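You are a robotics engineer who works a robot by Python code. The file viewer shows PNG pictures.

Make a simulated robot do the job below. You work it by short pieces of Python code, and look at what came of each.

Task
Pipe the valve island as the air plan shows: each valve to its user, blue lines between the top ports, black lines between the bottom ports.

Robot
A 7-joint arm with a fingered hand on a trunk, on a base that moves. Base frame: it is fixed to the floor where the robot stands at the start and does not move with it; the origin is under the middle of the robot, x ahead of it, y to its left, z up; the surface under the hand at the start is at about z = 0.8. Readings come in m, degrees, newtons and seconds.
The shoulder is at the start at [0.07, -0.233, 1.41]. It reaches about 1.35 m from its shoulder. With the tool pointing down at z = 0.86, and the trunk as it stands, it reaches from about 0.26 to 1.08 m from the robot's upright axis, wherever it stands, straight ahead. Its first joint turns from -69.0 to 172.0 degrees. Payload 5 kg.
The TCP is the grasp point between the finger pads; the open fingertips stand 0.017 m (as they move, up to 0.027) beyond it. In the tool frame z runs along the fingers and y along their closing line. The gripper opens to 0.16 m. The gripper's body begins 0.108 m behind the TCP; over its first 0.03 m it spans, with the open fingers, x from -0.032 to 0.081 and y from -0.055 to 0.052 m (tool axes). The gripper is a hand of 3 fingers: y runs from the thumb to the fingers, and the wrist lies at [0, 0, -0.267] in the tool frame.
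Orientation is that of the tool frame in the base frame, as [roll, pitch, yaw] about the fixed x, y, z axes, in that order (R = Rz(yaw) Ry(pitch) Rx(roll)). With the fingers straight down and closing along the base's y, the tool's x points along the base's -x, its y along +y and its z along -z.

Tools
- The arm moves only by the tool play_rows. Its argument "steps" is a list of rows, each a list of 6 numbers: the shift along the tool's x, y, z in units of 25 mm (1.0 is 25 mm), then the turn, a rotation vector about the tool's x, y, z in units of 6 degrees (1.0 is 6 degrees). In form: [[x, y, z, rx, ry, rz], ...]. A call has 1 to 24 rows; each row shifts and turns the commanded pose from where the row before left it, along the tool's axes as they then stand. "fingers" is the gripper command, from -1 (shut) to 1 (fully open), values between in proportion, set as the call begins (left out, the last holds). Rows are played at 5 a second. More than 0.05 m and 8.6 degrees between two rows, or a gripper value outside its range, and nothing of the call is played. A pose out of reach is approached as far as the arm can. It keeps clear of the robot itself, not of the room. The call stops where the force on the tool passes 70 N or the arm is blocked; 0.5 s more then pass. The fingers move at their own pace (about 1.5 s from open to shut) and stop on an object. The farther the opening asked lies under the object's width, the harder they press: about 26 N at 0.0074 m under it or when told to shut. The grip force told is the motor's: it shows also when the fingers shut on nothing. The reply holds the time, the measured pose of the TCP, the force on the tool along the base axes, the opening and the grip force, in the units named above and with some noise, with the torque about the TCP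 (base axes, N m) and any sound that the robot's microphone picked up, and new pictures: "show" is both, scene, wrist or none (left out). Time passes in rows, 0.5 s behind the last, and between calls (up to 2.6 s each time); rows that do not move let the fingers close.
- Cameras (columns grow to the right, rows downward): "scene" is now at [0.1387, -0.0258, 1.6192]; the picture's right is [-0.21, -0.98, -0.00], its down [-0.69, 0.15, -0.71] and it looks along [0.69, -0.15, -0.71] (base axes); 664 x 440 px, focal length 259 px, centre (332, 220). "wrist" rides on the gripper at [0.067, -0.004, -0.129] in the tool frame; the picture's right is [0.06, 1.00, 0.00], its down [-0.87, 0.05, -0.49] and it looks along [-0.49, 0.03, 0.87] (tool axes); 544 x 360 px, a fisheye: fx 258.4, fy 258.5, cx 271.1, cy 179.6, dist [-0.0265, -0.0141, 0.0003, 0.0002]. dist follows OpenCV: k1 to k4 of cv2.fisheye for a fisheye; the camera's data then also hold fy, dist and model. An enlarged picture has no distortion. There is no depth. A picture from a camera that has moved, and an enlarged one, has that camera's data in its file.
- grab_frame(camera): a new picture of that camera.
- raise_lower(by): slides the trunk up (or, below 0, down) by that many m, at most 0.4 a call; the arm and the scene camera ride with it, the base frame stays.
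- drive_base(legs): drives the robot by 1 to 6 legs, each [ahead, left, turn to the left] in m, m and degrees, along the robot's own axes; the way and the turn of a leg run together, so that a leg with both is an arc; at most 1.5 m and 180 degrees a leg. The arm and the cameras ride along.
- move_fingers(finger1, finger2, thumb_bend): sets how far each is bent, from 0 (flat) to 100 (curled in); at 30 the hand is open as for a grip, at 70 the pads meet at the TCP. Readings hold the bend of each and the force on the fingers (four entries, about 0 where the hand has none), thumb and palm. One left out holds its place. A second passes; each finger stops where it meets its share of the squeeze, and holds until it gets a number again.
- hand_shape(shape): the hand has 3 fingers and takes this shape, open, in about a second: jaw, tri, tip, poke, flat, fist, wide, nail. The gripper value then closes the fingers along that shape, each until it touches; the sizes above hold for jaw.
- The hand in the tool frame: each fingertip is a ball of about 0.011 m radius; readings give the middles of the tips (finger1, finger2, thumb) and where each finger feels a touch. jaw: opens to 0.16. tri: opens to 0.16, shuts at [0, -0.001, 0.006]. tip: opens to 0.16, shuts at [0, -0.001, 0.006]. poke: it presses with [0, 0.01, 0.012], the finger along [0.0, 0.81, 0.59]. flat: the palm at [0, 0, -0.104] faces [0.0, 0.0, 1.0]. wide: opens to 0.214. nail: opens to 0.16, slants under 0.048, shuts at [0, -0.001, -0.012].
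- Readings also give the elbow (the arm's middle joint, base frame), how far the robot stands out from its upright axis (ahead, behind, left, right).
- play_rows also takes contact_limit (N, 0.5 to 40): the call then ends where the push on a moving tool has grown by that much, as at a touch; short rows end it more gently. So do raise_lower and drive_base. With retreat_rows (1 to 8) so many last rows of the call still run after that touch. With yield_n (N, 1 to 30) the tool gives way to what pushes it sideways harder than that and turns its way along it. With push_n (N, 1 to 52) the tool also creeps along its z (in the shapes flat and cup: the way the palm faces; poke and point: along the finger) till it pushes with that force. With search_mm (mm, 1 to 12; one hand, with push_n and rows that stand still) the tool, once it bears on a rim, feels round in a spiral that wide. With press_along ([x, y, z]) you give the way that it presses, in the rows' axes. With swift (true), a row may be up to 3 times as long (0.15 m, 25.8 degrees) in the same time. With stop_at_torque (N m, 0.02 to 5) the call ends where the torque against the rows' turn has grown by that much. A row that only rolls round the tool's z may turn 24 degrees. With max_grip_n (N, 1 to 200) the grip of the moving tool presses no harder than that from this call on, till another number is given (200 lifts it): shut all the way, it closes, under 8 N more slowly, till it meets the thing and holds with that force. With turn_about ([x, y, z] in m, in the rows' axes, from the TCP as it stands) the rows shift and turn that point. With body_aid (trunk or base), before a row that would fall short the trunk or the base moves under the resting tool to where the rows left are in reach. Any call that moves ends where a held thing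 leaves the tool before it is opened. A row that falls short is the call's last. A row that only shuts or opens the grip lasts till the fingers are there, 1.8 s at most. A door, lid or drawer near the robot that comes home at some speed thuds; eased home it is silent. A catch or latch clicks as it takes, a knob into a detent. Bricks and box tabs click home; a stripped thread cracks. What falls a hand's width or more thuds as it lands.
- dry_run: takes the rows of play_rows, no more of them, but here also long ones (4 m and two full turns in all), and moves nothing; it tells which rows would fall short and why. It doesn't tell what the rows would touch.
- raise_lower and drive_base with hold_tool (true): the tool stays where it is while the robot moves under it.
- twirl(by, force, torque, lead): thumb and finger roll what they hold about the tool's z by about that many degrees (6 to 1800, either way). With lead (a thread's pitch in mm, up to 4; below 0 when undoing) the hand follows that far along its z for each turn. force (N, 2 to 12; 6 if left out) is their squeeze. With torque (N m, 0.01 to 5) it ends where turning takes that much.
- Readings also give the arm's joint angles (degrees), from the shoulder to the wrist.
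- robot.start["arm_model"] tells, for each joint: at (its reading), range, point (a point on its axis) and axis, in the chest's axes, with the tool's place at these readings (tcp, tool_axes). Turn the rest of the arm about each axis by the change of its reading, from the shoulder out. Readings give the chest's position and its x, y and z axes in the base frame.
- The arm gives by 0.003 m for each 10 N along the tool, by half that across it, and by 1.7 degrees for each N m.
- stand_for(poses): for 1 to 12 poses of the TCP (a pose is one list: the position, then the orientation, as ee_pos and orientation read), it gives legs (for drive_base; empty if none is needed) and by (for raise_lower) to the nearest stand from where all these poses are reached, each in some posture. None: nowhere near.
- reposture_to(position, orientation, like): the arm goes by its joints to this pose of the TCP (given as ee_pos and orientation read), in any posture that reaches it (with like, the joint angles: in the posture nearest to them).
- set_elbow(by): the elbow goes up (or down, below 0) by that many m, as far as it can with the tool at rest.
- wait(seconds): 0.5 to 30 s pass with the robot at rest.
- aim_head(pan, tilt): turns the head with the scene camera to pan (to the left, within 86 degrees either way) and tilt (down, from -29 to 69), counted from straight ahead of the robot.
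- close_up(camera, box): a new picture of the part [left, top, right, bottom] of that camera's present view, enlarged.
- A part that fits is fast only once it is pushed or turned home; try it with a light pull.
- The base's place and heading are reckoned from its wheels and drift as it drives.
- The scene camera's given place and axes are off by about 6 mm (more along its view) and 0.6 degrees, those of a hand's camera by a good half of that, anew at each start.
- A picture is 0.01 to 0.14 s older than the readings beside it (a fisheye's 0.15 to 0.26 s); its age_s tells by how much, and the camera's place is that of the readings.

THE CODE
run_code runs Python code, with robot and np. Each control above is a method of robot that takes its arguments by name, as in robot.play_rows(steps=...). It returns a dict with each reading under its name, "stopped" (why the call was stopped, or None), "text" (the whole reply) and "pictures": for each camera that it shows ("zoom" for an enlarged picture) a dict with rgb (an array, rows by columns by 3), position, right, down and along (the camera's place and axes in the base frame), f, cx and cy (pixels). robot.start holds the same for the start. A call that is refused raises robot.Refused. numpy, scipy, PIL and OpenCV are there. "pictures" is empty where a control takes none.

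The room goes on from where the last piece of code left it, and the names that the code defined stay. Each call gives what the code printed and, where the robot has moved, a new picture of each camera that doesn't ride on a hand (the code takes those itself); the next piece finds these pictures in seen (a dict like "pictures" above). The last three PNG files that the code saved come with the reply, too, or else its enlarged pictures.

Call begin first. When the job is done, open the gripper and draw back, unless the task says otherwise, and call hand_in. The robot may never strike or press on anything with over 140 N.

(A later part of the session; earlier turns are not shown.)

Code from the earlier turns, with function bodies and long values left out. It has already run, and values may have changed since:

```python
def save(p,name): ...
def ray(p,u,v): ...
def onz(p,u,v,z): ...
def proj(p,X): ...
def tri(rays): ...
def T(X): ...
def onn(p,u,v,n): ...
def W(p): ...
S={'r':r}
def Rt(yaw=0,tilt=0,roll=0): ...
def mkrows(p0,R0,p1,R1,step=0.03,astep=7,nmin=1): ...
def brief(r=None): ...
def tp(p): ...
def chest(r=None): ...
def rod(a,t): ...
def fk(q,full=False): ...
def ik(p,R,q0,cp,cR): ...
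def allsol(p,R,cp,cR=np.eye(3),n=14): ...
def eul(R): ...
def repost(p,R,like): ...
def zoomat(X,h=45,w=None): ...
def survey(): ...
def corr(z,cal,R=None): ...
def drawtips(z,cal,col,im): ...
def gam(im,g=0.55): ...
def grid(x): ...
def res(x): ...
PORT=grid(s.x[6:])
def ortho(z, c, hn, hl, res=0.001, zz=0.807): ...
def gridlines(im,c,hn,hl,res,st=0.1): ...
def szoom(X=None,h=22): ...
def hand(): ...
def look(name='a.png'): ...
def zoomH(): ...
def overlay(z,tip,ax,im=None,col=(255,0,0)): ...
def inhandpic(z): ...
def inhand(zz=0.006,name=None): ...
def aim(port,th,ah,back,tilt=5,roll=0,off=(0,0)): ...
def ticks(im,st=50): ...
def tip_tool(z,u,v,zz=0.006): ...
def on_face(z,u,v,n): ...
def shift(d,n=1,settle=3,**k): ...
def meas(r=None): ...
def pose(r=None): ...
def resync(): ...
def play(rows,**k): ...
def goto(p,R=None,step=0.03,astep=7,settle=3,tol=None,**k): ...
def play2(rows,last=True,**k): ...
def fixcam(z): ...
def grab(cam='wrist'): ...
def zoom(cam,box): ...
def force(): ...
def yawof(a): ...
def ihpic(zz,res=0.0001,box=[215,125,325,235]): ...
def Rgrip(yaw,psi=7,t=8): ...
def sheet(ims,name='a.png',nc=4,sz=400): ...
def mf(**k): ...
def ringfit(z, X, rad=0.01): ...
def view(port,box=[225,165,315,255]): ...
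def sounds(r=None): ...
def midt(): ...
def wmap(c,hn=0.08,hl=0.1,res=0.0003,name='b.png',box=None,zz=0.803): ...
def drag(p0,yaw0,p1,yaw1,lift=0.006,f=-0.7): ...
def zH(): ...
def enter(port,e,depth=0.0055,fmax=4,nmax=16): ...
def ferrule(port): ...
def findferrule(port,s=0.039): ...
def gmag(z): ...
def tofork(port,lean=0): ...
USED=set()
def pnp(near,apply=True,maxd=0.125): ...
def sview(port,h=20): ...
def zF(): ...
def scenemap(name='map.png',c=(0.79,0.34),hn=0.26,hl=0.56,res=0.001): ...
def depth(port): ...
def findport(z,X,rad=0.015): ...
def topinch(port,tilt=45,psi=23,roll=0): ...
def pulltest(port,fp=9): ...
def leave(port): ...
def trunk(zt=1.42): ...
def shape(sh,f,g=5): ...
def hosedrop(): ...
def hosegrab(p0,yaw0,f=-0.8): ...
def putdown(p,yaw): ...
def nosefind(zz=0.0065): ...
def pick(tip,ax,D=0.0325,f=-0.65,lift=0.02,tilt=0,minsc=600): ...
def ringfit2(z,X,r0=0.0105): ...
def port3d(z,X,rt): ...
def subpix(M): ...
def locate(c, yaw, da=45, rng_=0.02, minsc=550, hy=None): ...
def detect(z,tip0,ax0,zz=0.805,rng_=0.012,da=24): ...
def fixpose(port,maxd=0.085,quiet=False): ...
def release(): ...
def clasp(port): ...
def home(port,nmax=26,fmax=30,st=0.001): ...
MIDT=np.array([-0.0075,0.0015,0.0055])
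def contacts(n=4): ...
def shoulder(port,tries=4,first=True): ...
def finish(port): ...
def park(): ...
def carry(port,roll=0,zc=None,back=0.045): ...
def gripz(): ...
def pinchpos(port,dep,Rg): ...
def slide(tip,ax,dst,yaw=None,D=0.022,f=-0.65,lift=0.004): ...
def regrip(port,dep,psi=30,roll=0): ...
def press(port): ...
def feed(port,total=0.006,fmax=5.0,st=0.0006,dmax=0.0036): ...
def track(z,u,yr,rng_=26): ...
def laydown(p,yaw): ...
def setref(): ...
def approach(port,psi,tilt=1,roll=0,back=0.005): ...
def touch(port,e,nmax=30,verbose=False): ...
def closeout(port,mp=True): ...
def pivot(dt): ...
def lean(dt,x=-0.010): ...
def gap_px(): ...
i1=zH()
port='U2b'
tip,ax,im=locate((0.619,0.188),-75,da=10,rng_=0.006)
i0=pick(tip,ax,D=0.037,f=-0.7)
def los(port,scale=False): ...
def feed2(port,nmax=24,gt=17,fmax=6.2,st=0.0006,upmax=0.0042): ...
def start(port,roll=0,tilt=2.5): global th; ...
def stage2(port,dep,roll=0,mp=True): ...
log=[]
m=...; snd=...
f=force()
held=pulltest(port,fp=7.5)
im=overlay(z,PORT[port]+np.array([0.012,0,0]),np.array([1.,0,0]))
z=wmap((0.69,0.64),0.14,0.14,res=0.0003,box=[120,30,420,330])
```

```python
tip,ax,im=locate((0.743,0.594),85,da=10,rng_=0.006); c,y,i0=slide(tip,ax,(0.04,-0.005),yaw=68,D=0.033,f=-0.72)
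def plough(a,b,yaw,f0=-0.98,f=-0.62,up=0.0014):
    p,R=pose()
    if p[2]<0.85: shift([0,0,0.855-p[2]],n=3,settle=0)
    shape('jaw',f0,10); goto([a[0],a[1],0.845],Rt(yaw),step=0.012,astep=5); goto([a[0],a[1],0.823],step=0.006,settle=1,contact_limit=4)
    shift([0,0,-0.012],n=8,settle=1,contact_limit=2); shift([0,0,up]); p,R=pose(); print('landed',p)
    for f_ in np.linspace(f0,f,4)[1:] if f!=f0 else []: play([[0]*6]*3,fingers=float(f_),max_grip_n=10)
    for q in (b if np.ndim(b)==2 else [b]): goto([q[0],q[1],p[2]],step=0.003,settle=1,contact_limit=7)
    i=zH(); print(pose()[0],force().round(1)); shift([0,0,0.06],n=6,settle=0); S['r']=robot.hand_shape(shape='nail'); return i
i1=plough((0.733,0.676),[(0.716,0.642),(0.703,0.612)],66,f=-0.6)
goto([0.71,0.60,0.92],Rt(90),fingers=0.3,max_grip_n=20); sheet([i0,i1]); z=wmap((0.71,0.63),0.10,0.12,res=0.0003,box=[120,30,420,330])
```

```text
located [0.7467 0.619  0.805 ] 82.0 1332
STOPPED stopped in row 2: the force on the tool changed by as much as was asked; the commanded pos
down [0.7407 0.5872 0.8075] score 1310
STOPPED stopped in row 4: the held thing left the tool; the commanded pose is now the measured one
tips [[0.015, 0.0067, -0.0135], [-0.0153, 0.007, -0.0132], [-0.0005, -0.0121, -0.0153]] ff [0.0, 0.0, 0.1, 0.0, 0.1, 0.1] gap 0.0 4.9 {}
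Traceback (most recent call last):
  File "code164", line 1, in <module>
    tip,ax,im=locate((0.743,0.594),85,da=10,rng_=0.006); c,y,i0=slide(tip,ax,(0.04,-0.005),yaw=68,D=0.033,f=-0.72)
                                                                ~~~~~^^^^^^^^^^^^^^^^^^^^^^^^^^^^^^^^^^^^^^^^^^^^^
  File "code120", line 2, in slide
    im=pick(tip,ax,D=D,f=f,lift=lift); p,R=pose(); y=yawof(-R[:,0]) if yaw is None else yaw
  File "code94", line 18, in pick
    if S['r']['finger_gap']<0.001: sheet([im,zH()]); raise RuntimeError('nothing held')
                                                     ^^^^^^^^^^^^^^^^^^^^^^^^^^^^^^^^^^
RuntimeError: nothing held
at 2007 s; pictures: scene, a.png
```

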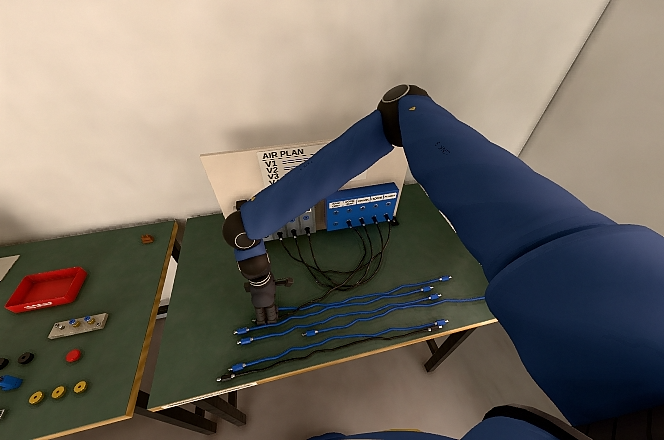

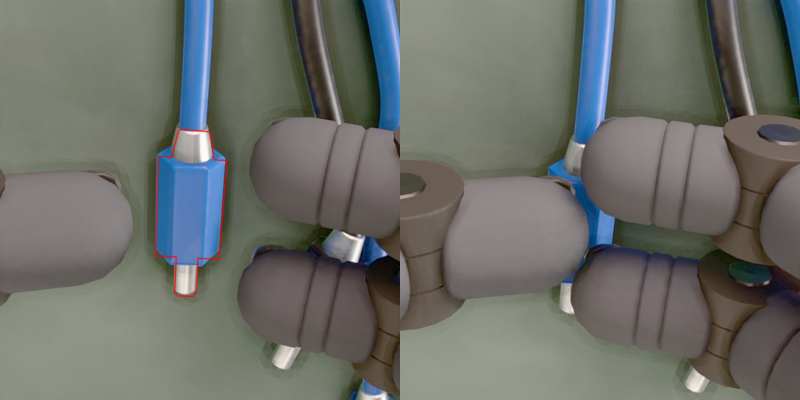

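```python
def plough(a,b,yaw,f0=-0.98,f=-0.62,up=0.0014):
    p,R=pose()
    if p[2]<0.85: shift([0,0,0.855-p[2]],n=3,settle=0)
    shape('jaw',f0,10); goto([a[0],a[1],0.845],Rt(yaw),step=0.012,astep=5); goto([a[0],a[1],0.823],step=0.006,settle=1,contact_limit=4)
    shift([0,0,-0.012],n=8,settle=1,contact_limit=2); shift([0,0,up]); p,R=pose(); print('landed',p)
    if p[2]>0.8235: i=zH(); shift([0,0,0.04],n=4); sheet([i]); raise RuntimeError('landed high')
    for f_ in np.linspace(f0,f,4)[1:] if f!=f0 else []: play([[0]*6]*3,fingers=float(f_),max_grip_n=10)
    for q in (b if np.ndim(b)==2 else [b]): goto([q[0],q[1],p[2]],step=0.003,settle=1,contact_limit=7)
    i=zH(); print(pose()[0],force().round(1)); shift([0,0,0.06],n=6,settle=0); return i
play([[0]*6]*3,fingers=-0.7,max_grip_n=20)
i0=plough((0.7445,0.575),(0.795,0.575),85,f0=-0.72,f=-0.72)
i1=plough((0.733,0.676),[(0.716,0.642),(0.703,0.612)],66,f=-0.6); S['r']=robot.hand_shape(shape='nail')
goto([0.71,0.60,0.92],Rt(90),fingers=0.3,max_grip_n=20); sheet([i0,i1]); z=wmap((0.71,0.63),0.10,0.12,res=0.0003,box=[120,30,420,330])
```

```text
STOPPED stopped in row 6: the force on the tool changed by as much as was asked; the commanded pos
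landed [0.7445 0.5762 0.8198]
[0.7954 0.5746 0.8201] [ 0.1 -0.3 -0.7]
STOPPED stopped in row 5: the force on the tool changed by as much as was asked; the commanded pos
landed [0.7331 0.6761 0.8186]
[0.7031 0.6117 0.8188] [ 0.2 -0.2  3.2]
at 2054 s; pictures: scene, a.png, b.png
```

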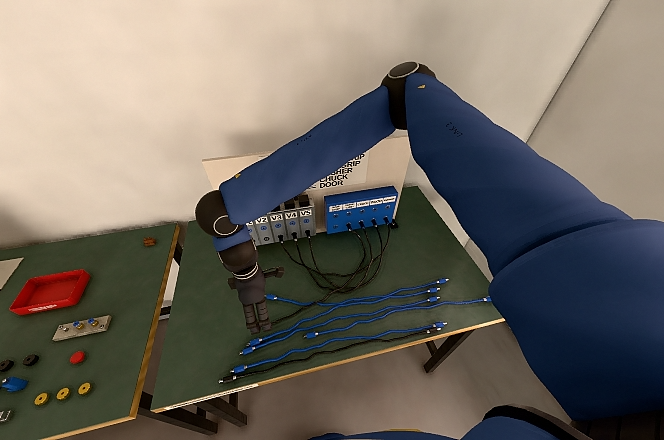

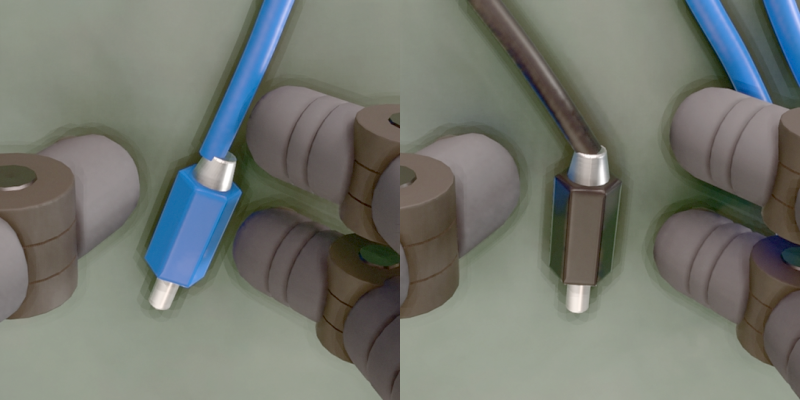

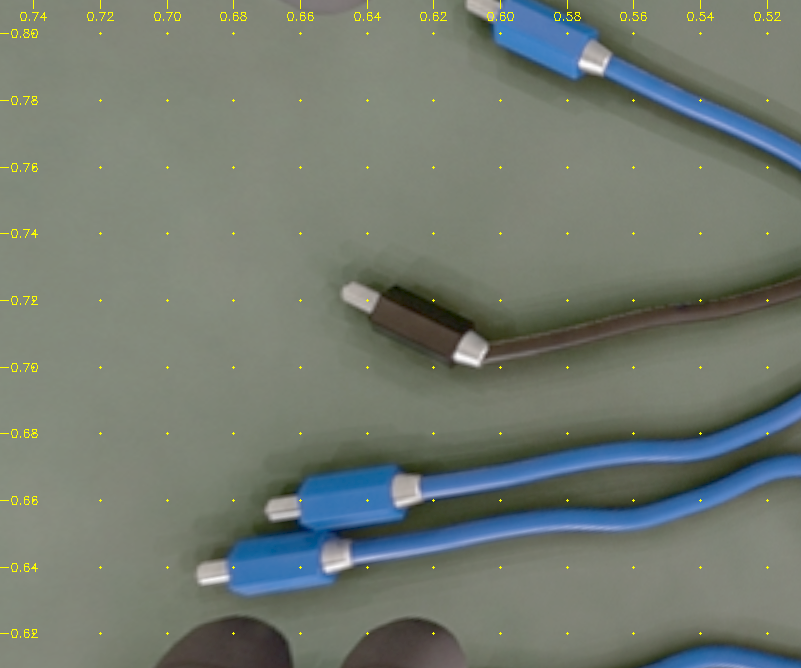

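```python
def cleartest(X,side):
    out=[]
    for name,sh,R_,tp_,f in (('entry','nail',Rt(0,2.5),np.array([-0.033,-0.003,-0.006]),-0.55),('push','tip',Rgrip(0,30,45),MIDT,-0.55)):
        goto(X+np.array([-0.075,0,0.09])-R_@tp_,R_,step=0.02,astep=6,settle=0); shape(sh,f,20)
        tg=X+np.array([0.0 if sh=='nail' else -0.032,0,0])-R_@tp_
        goto(tg+np.array([-0.01,0,0.03]),R_,step=0.01,contact_limit=3); r=goto(tg+np.array([0,side*0.003,-0.004]),R_,step=0.002,contact_limit=1.5)
        print(name,side,'stopped' if r['stopped'] else 'free',((pose()[0]-tg)*1000).round(1),force().round(1),S['r']['finger forces'])
        PORT['x']=X; out.append(sview('x',28)); del PORT['x']
        shift([-0.012,0,0.05],n=4,settle=0)
    return out
goto([0.86,0.58,0.98],Rt(10),settle=0)
ims=cleartest(PORT['V2b']+np.array([-0.002,0,0]),-1)+cleartest(PORT['V5b']+np.array([-0.002,-0.052,0]),1); shape('nail',-0.35,20); sheet(ims)
```

```text
STOPPED stopped in row 16: the force on the tool changed by as much as was asked; the commanded po
entry -1 stopped [-1.7 -1.   5.1] [0.2 1.  0. ] [0.0, 0.0, 0.0, 0.0, 0.3, 0.1]
STOPPED stopped in row 15: the force on the tool changed by as much as was asked; the commanded po
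push -1 stopped [-2.6 -4.2  4.8] [0.8 1.3 0.7] [0.0, 0.0, 0.0, 0.0, 1.0, 0.1]
STOPPED stopped in row 16: the force on the tool changed by as much as was asked; the commanded po
entry 1 stopped [-1.9  1.   4.5] [-0.4  0.1 -0.2] [0.0, 0.6, 0.0, 0.0, 0.1, 0.0]
STOPPED stopped in row 20: the force on the tool changed by as much as was asked; the commanded po
push 1 stopped [-1.   4.1 -3.5] [-1.4  0.1  2.1] [0.0, 0.1, 0.1, 0.0, 0.0, 0.1]
at 2125 s; pictures: scene, a.png
```

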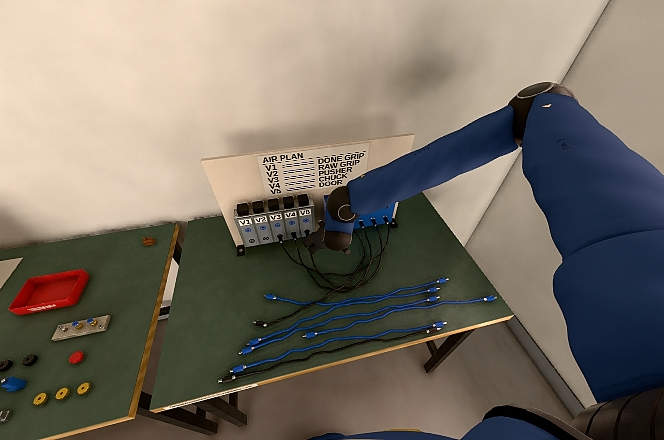

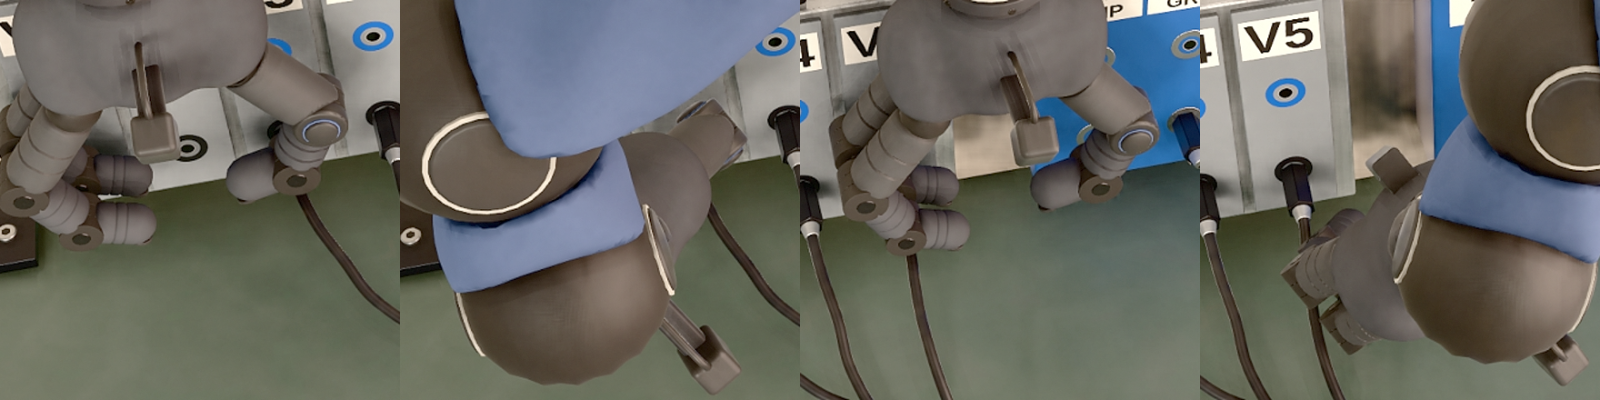

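```python
goto([0.80,0.52,0.98],Rt(40),settle=0)
tip,ax,im=locate((0.713,0.626),66,da=10,rng_=0.008); i0=pick(tip,ax,D=0.033,f=-0.68)
p,R=pose(); goto([p[0]+0.01,p[1]-0.01,0.91],R,step=0.012,settle=0); goto([0.87,0.645,0.91],Rt(62),step=0.012,astep=3,settle=0)
goto([0.875,0.66,0.82],Rt(62),step=0.012,settle=0); goto([0.876,0.663,0.796],step=0.003,contact_limit=2.5); play([[0]*6]*5,fingers=-0.6,max_grip_n=20); shift([0,0,0.06],n=4,settle=0)
i1=zH(); goto([0.82,0.5,1.0],Rt(30),settle=0); park(); sheet([i0,i1]); _=scenemap()
```

```text
located [0.7221 0.6454 0.805 ] 64.0 1208
STOPPED stopped in row 4: the force on the tool changed by as much as was asked; the commanded pos
down [0.7068 0.6172 0.8036] score 1177
tips [[0.015, 0.0088, -0.0114], [-0.0147, 0.0111, -0.0118], [-0.0003, -0.0157, -0.012]] ff [0.0, 5.9, 0.0, 0.0, 8.3, 0.0] gap 0.0013 4.8 {'touch': [None, [-0.0122, 0.0038, -0.0039], [-0.0034, -0.0079, -0.0033]]}
STOPPED stopped in row 8: the force on the tool changed by as much as was asked; the commanded pos
pose differs [ 0.0028 -0.0048 -0.0023] [-0.  -0.  -0.1]
at 2167 s; pictures: scene, a.png, map.png
```

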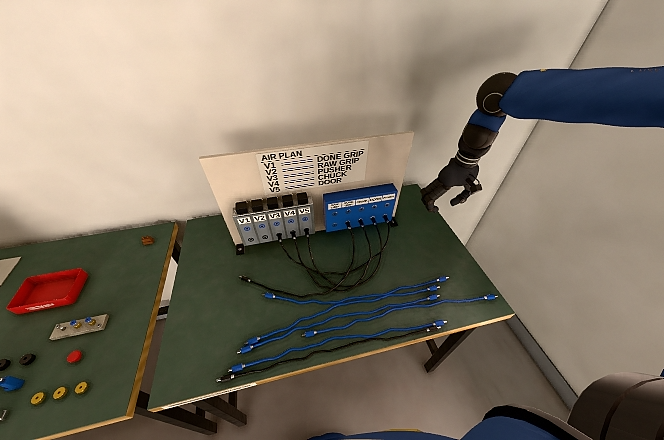

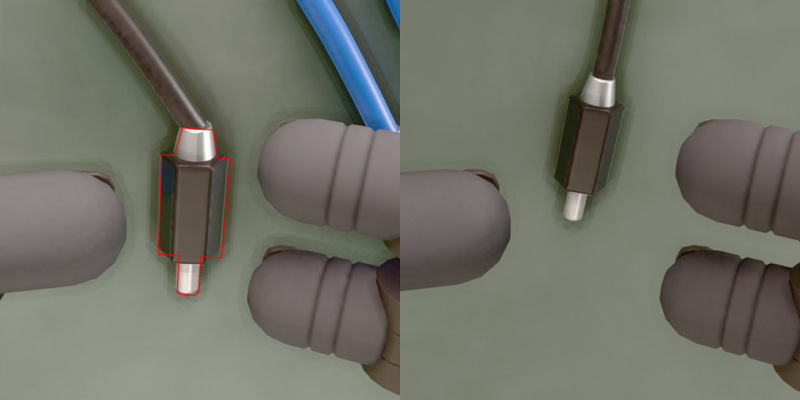

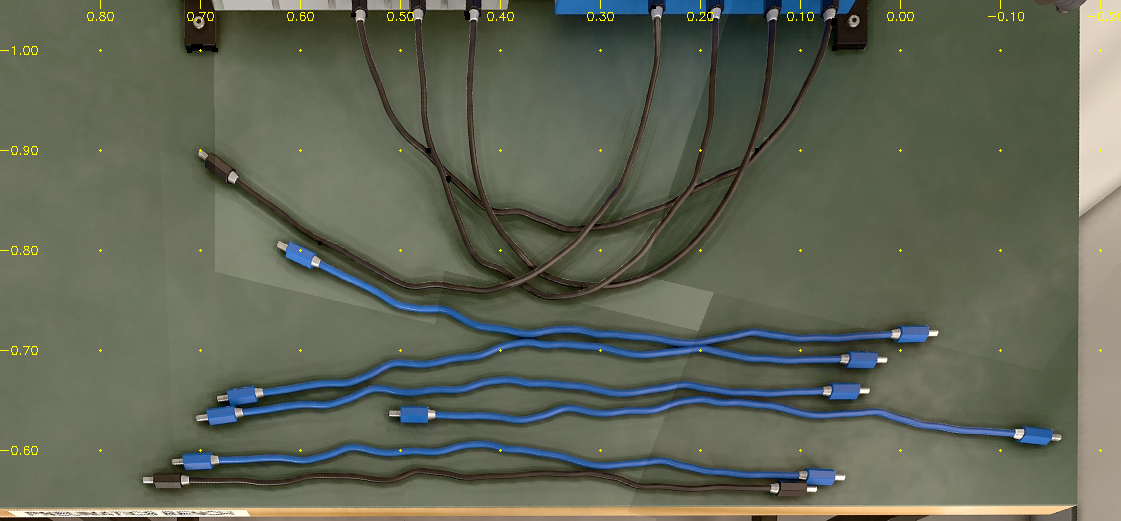

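```python
goto([0.70,0.55,1.0],Rt(50),settle=0)
tip,ax,im=locate((0.574,0.724),90,da=10,rng_=0.01); z=wmap((0.59,0.70),0.05,0.08,res=0.00025,box=[150,20,390,260]); sheet([im])
```

```text
located [0.5784 0.7407 0.805 ] 89.0 1096
at 2176 s; pictures: scene, b.png, a.png
```

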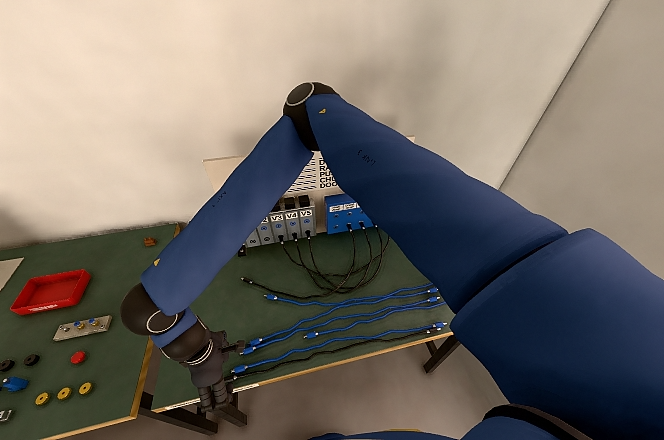

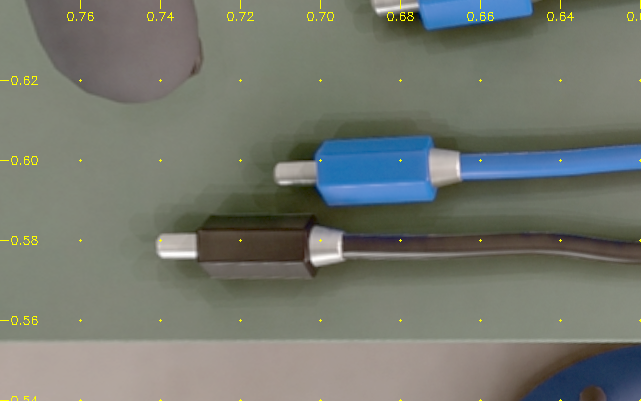

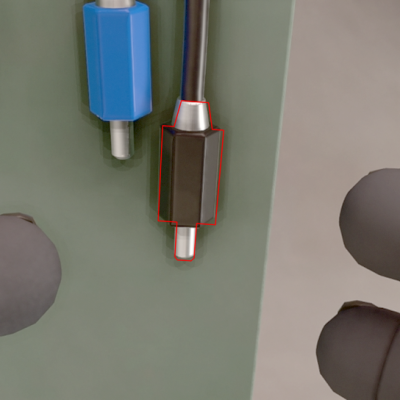

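```python
print(S['r']['joint angles'])
i0=pick(tip,ax,D=0.0178,f=-0.73,lift=0.003); i1=zH(); p,R=pose()
goto([p[0]+0.002,p[1]+0.04,p[2]],R,step=0.005,settle=0); goto([p[0]+0.012,p[1]+0.085,p[2]],R,step=0.005,settle=1); hand()
shift([0,0,-0.007],n=4,settle=1,contact_limit=2.5); play([[0]*6]*5,fingers=-0.6,max_grip_n=20); shift([0,0,0.05],n=4); print(S['r']['joint angles']); sheet([i0,i1,zH()])
```

```text
[90.7, -11.7, -118.6, 116.2, -63.8, -11.9, 33.6]
STOPPED stopped in row 7: the force on the tool changed by as much as was asked; the commanded pos
down [0.5759 0.7249 0.7985] score 1358
tips [[0.0154, 0.0117, -0.012], [-0.0146, 0.0111, -0.0134], [0.0002, -0.016, -0.014]] ff [2.2, 1.4, 0.0, 0.0, 3.8, 0.0] gap 0.0062 5.5 {'touch': [[0.0141, 0.005, -0.0081], [-0.0161, 0.0048, -0.0072], [0.0027, -0.0071, -0.0056]]}
tips [[0.0154, 0.0117, -0.012], [-0.0147, 0.0108, -0.012], [-0.0005, -0.0162, -0.0133]] ff [4.1, 3.2, 0.0, 0.0, 5.5, 0.0] gap 0.0052 4.8 {'touch': [[0.0142, 0.0053, -0.0082], [-0.0151, 0.0032, -0.0072], [0.0019, -0.0069, -0.0063]]}
STOPPED stopped in row 2: the force on the tool changed by as much as was asked; the commanded pos
[84.1, -16.8, -112.6, 103.2, -71.0, -10.3, 29.1]
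at 2194 s; pictures: scene, a.png
```

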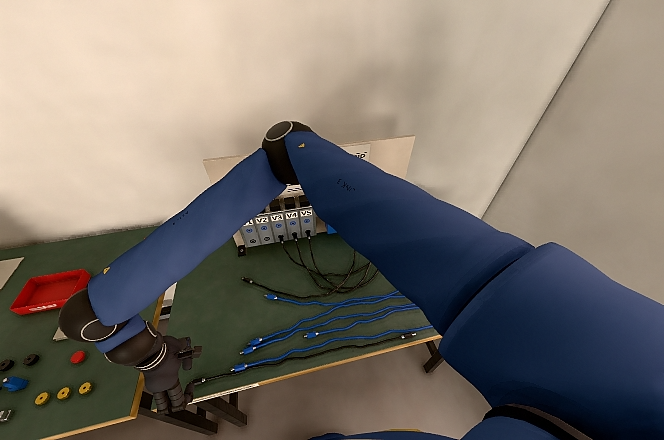

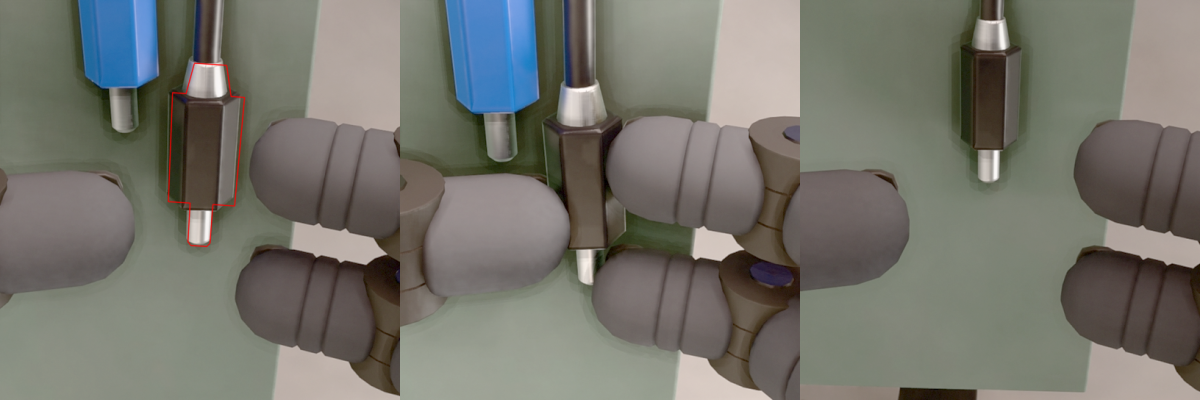

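```python
goto([0.68,0.6,0.98],Rt(50),settle=0); goto([0.72,0.25,1.0],Rt(-20),settle=0); goto([0.61,0.20,0.91],Rt(-80),fingers=0.3,max_grip_n=20)
z=wmap((0.615,0.19),0.075,0.14,res=0.0003,box=[130,30,410,310]); print(S['r']['joint angles'])
```

```text
[94.2, 57.9, -122.5, 140.2, -68.8, -20.4, 156.7]
at 2203 s; pictures: scene, b.png
```

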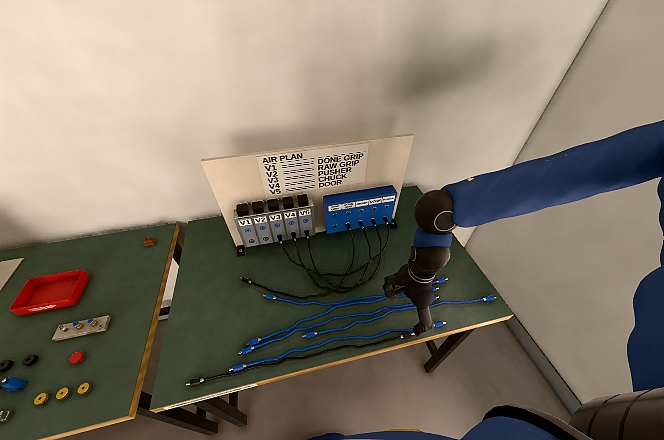

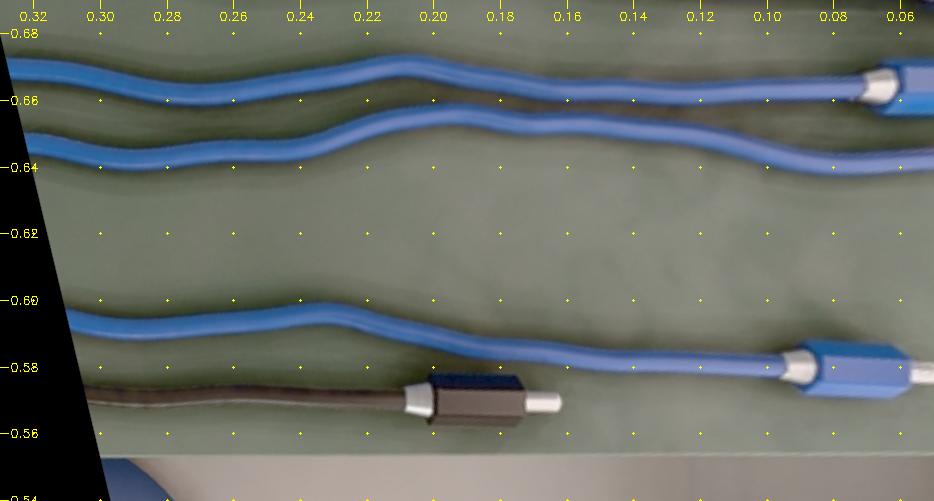

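```python
i0=plough((0.5635,0.126),[(0.607,0.130),(0.614,0.165)],-90,f0=-0.98,f=-0.98); S['r']=robot.hand_shape(shape='nail')
goto([0.61,0.20,0.91],Rt(-80),fingers=0.3,max_grip_n=20); z=wmap((0.615,0.19),0.075,0.14,res=0.0003,box=[130,30,410,310])
```

```text
STOPPED stopped in row 6: the force on the tool changed by as much as was asked; the commanded pos
landed [0.563  0.1265 0.8189]
[0.614  0.1647 0.8191] [-0.1 -0.8  0.2]
at 2229 s; pictures: scene, b.png
```

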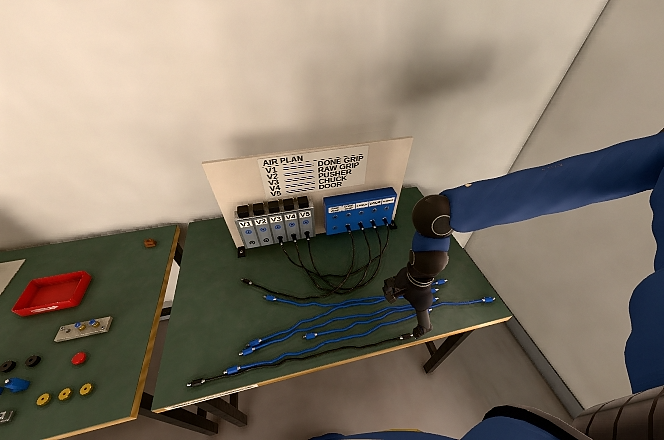

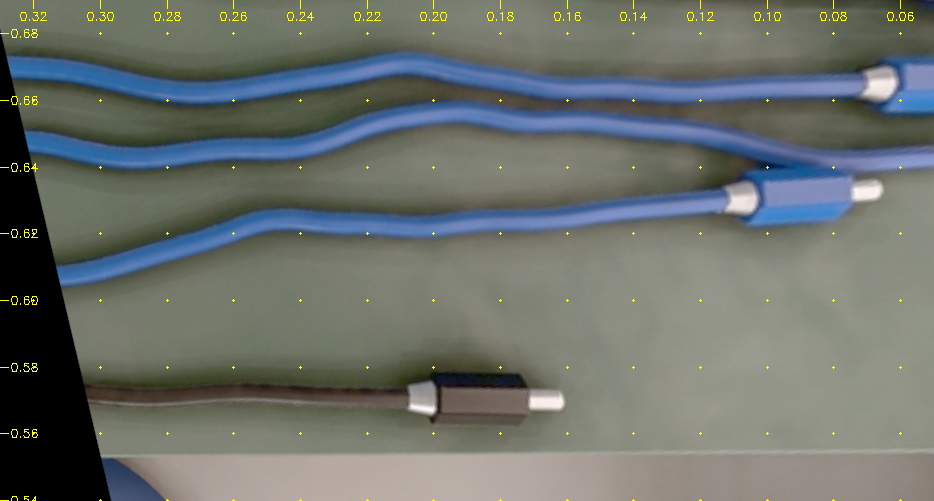

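```python
i0=plough((0.573,0.195),[(0.593,0.195)],-90,f0=-0.72,f=-0.72); shape('nail',-0.35,20)
goto([0.70,0.25,1.0],Rt(-30),settle=0); goto([0.70,0.6,1.0],Rt(50),settle=0)
tip,ax,im=locate((0.59,0.803),90,da=15,rng_=0.012); i1=pick(tip,ax,D=0.034,lift=0.02)
p,R=pose(); goto([p[0]+0.01,p[1]-0.025,0.92],R,step=0.012,settle=0); goto([0.755,p[1]-0.045,0.92],Rt(72),step=0.012,astep=3,settle=0)
goto([0.765,p[1]-0.036,0.82],Rt(70),step=0.012,settle=0); goto([0.765,p[1]-0.034,0.796],step=0.003,contact_limit=2.5); play([[0]*6]*5,fingers=-0.6,max_grip_n=20); shift([0,0,0.06],n=4,settle=0)
i2=zH(); goto([0.78,0.5,1.0],Rt(40),settle=0); park(); sheet([i0,i1,i2]); _=scenemap()
```

```text
STOPPED stopped in row 4: the force on the tool changed by as much as was asked; the commanded pos
landed [0.5744 0.1946 0.8201]
[0.593  0.195  0.8201] [ 0.1 -0.   0. ]
located [0.5887 0.826  0.805 ] 89.0 1136
STOPPED stopped in row 7: the force on the tool changed by as much as was asked; the commanded pos
down [0.5866 0.7941 0.7983] score 1158
tips [[0.0143, 0.0078, -0.0112], [-0.0149, 0.0154, -0.0122], [-0.0003, -0.0186, -0.0128]] ff [1.5, 1.5, 0.0, 0.0, 4.5, 0.0] gap 0.0063 4.6 {'touch': [[0.0074, 0.0055, -0.009], [-0.0161, 0.0073, -0.0081], [-0.0001, -0.0101, -0.0081]]}
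STOPPED stopped in row 9: the force on the tool changed by as much as was asked; the commanded pos
at 2294 s; pictures: scene, a.png, map.png
```

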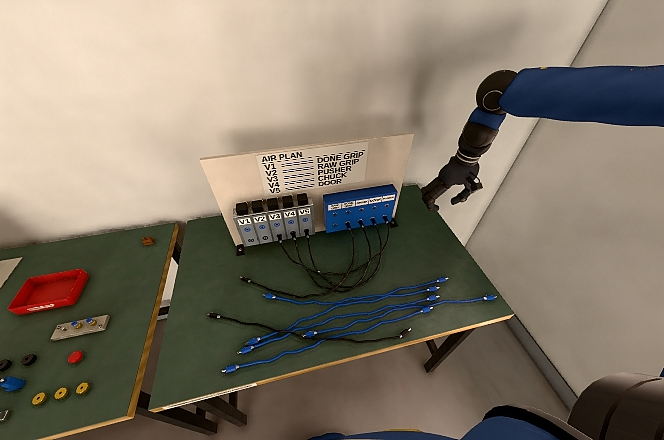

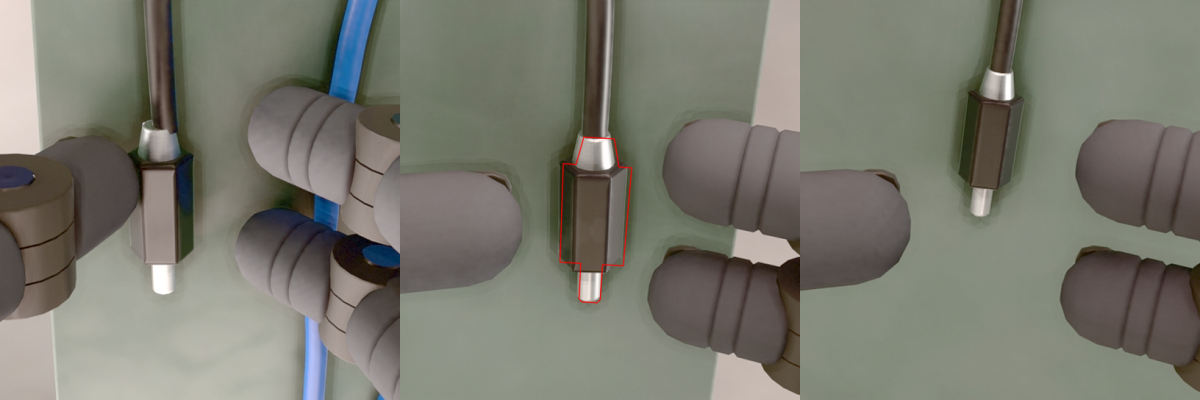

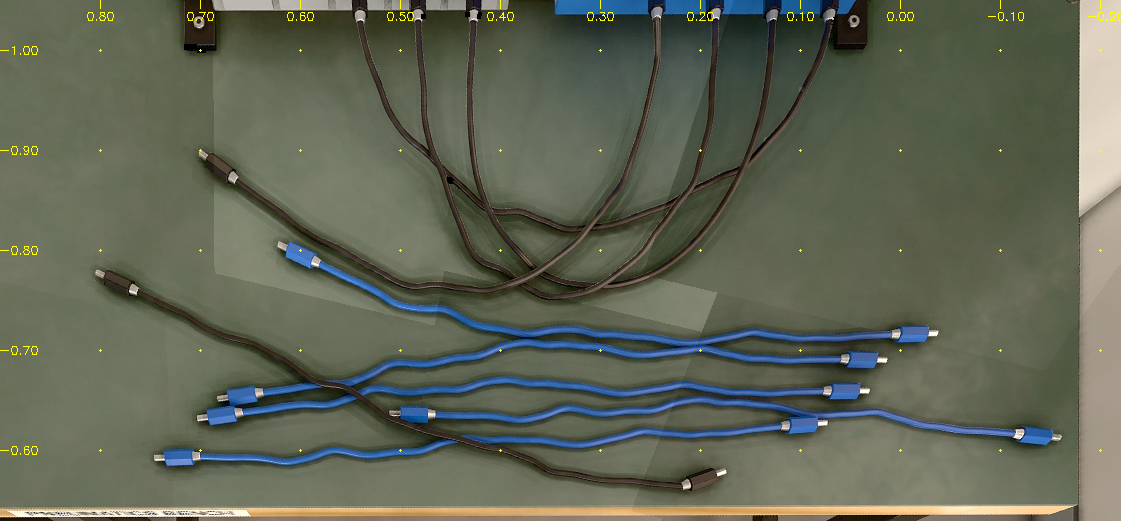

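```python
def pinchpos(port,dep,Rg,side=0.009):
    P=PORT[port]; fixpose(port); play([[0]*6]*1,fingers=-0.55); s_=0.0435-dep
    goto(P+np.array([-s_-0.004,side,0.034])-Rg@MIDT,Rg,step=0.006,contact_limit=3); fixpose(port)
    z=zoom('wrist',[200,90,350,240]); im=overlay(z,P+np.array([dep,0,0]),np.array([1.,0,0]))
    goto(P+np.array([-s_-0.002,side-0.001,-0.001])-Rg@MIDT,Rg,step=0.004,contact_limit=3); fixpose(port)
    goto(P+np.array([-s_-0.001,side*0.4,-0.001])-Rg@MIDT,Rg,step=0.003,contact_limit=3,settle=1); play([[0]*6]*2,fingers=-0.66)
    goto(P+np.array([-s_,-0.001,0.0])-Rg@MIDT,Rg,step=0.003,contact_limit=3); print(force().round(1))
    z=zoom('wrist',[200,105,340,245]); return [im,overlay(z,P+np.array([dep,0,0]),np.array([1.,0,0]))]
def regrip(port,dep,psi=30,roll=0,side=0.009):
    i0=release(); Rg=topinch(port,psi=psi,roll=roll); ims=pinchpos(port,dep,Rg,side); D=shoulder(port); return D,[i0]+ims+[zH(),sview(port)]
port='U1b'
goto([0.70,0.12,0.98],Rt(-50),settle=0)
tip,ax,im=locate((0.577,0.192),-70,da=12,rng_=0.01); i0=pick(tip,ax,D=0.037,f=-0.72); carry(port,roll=-9,zc=0.96); dep,ims=start(port,roll=-9); sheet([i0]+ims+[sview(port)],nc=3)
```

```text
located [0.5846 0.1664 0.805 ] -70.0 977
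STOPPED stopped in row 7: the force on the tool changed by as much as was asked; the commanded pos
down [0.5747 0.2024 0.7992] score 975
tips [[0.0153, 0.0073, -0.0106], [-0.0158, 0.0147, -0.0121], [0.0008, -0.019, -0.0127]] ff [0.0, 2.2, 0.0, 0.0, 5.0, 0.1] gap 0.0054 5.5 {'touch': [None, [-0.016, 0.0072, -0.0087], [0.0005, -0.0097, -0.0093]]}
tips [[0.0153, 0.0073, -0.0106], [-0.0158, 0.0147, -0.0121], [0.0008, -0.019, -0.0127]] ff [0.0, 2.2, 0.0, 0.0, 5.0, 0.1] gap 0.0054 5.3 {'touch': [None, [-0.0165, 0.0073, -0.0089], [0.0012, -0.0098, -0.0093]]}
nose [ 0.0344 -0.0016  0.008 ] yaw 3.5 score 368
nose length seen 8.4
ref -2.6 -50.7 56 93 90
aligned [ 4.8 -0.2  0.4] (0.0, -0.8, 0) [ 0.3  0.2 -0.2] (np.float64(0.004815368528423014), 103)
2.7,0.2,0.3 | 2.3,-0.1,-0.5 | 1.9,0.6,0.0 | 1.5,-0.7,0.2 | 1.1,0.5,0.2
touch [1.1 0.5 0.2] (0.0, -1.8, 2) [-0.7  0.2  0.5] 0.6 1.0 103
feed g0 52 53:0.6/-0.1N(-2) 40:1.2/0.4N(-1) 38:1.3/-0.5N(-4) 38:1.7/-0.4N(-4) 38:3.0/0.3N(-4) 34:3.7/-0.1N(-5) 27:4.3/-0.6N(-9) 27:3.9/-0.7N(-9) 27:4.9/0.2N(-10) 26:4.9/0.5N(-10) 20:5.0/0.1N(-11) 19:4.2/0.3N(-20) 20:4.0/1.4N(-19) 20:4.8/0.7N(-28) 21:5.8/0.8N(-35) [-5.8  0.6  0.8] [0.5, 2.6, 0.0, 0.1, 4.2, 0.0] dep 4.3
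at 2353 s; pictures: scene, a.png
```

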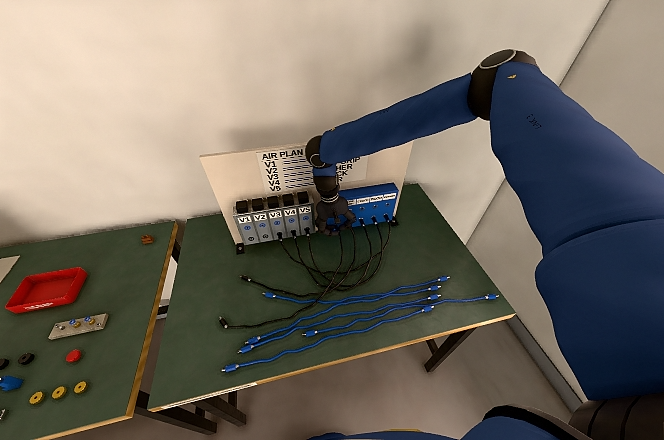

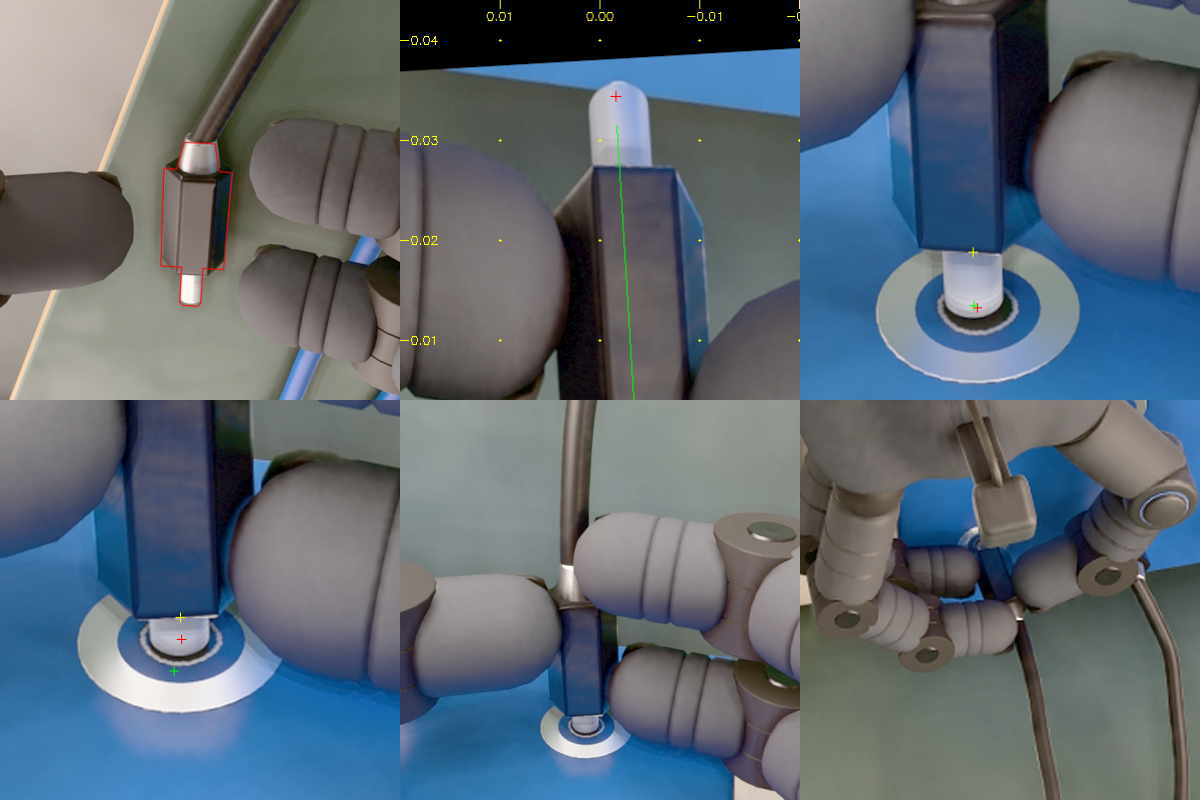

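```python
D,ims=regrip(port,0.0045); sheet(ims,nc=3)
```

```text
fix [-0.5 -0.3  1. ] [('U1b', 86), ('U1t', 110), ('U2b', 81)] [0.3 0.3 0.3]
fix [ 0.6  1.5 -0.1] [('U1b', 87), ('U1t', 105), ('U2b', 78)] [0.2 0.3 0.3]
numpy/_core/fromnumeric.py:3860: RuntimeWarning: Mean of empty slice.
  return _methods._mean(a, axis=axis, dtype=dtype,
numpy/_core/_methods.py:144: RuntimeWarning: invalid value encountered in scalar divide
  ret = ret.dtype.type(ret / rcount)
fix [-0.5 -0.7 -0.7] [('U1b', 69), ('U1t', 102)] [0.5 0.3]
[0.5 0.  0.2]
contacts f2 [ 1.5 -8.7 -1.5] thumb [ 1.2  9.4 -1.2] ff [0.1, 1.9, 0.1, 0.0, 4.5, 0.0] dy 0.0306 [-0.5 -0.2  0.4]
  mid [-37.6  -1.6  -1. ]
contacts f2 [ 4.3 -9.6  0.6] thumb [4.7 8.8 1.4] ff [0.0, 2.6, 0.0, 0.0, 3.6, 0.1] dy 0.0296 [-0.6 -0.4 -0.2]
  mid [-41.3  -0.3  -2.9]
at 2388 s; pictures: scene, a.png
```

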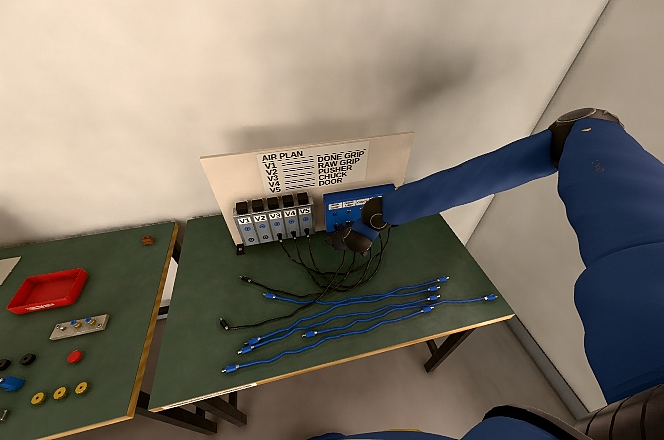

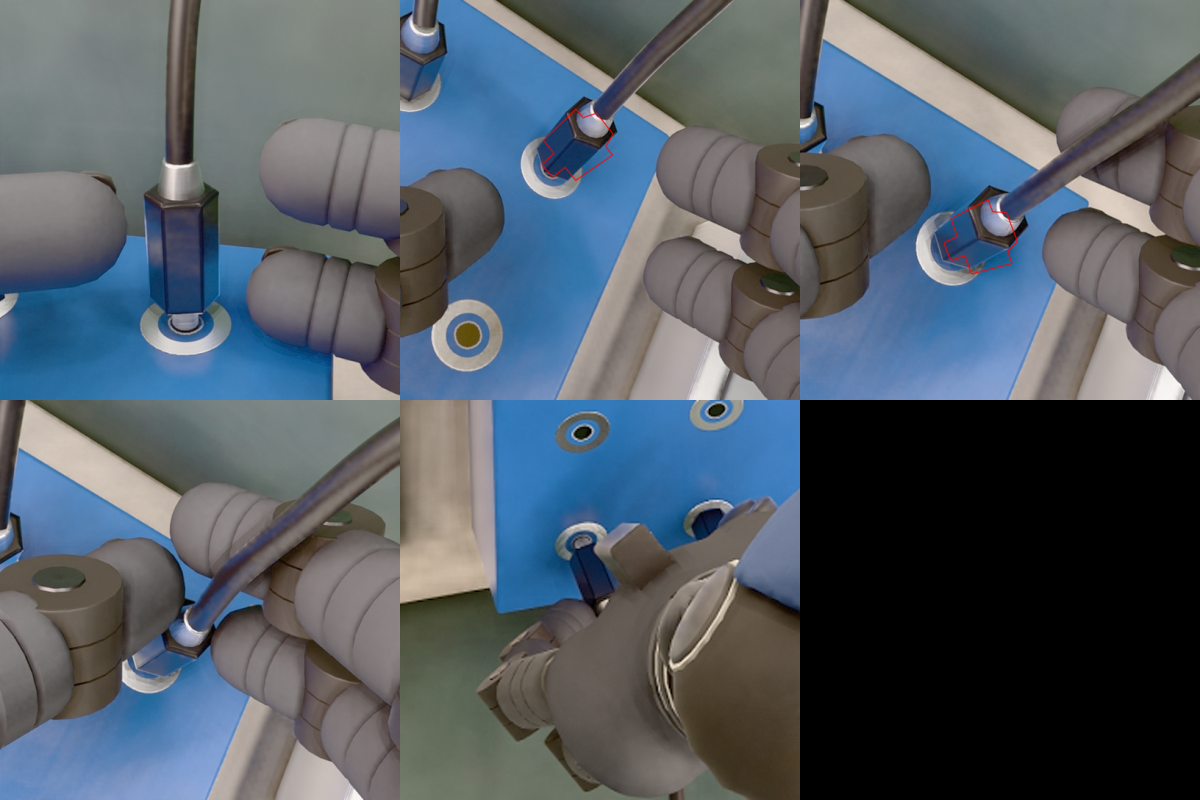

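```python
import warnings; warnings.filterwarnings('ignore')
closeout(port)
```

```text
contacts f2 [ 4.3 -7.   0.5] thumb [5.8 7.1 2. ] ff [0.1, 6.4, 0.0, 0.0, 6.9, 0.0] dy 0.0246 [-1.3 -0.6  0. ]
contacts f2 [ 3.  -6.5  0.1] thumb [ 4.5  4.5 -0.5] ff [0.0, 9.3, 0.1, 0.0, 9.8, 0.0] dy 0.0227 [-1.9  0.2  0.2]
-42:4 -42:6 -41:8 -40:9 -39:10 -39:11 -39:12 -39:15 -39:15 -36:13 ['heard: snap'] mid [-36.1   1.6  -3.1] [-13.3   0.8   0.1] [0.0, 15.2, 0.0, 0.2, 15.9, 0.0]
pull [2.8, 6.2, 7.8] HOLDS
['U1b', 'U2b', 'U3b', 'U4b', 'U5b', 'V3b', 'V4b', 'V5b']
at 2427 s; pictures: scene, map.png, a.png
```

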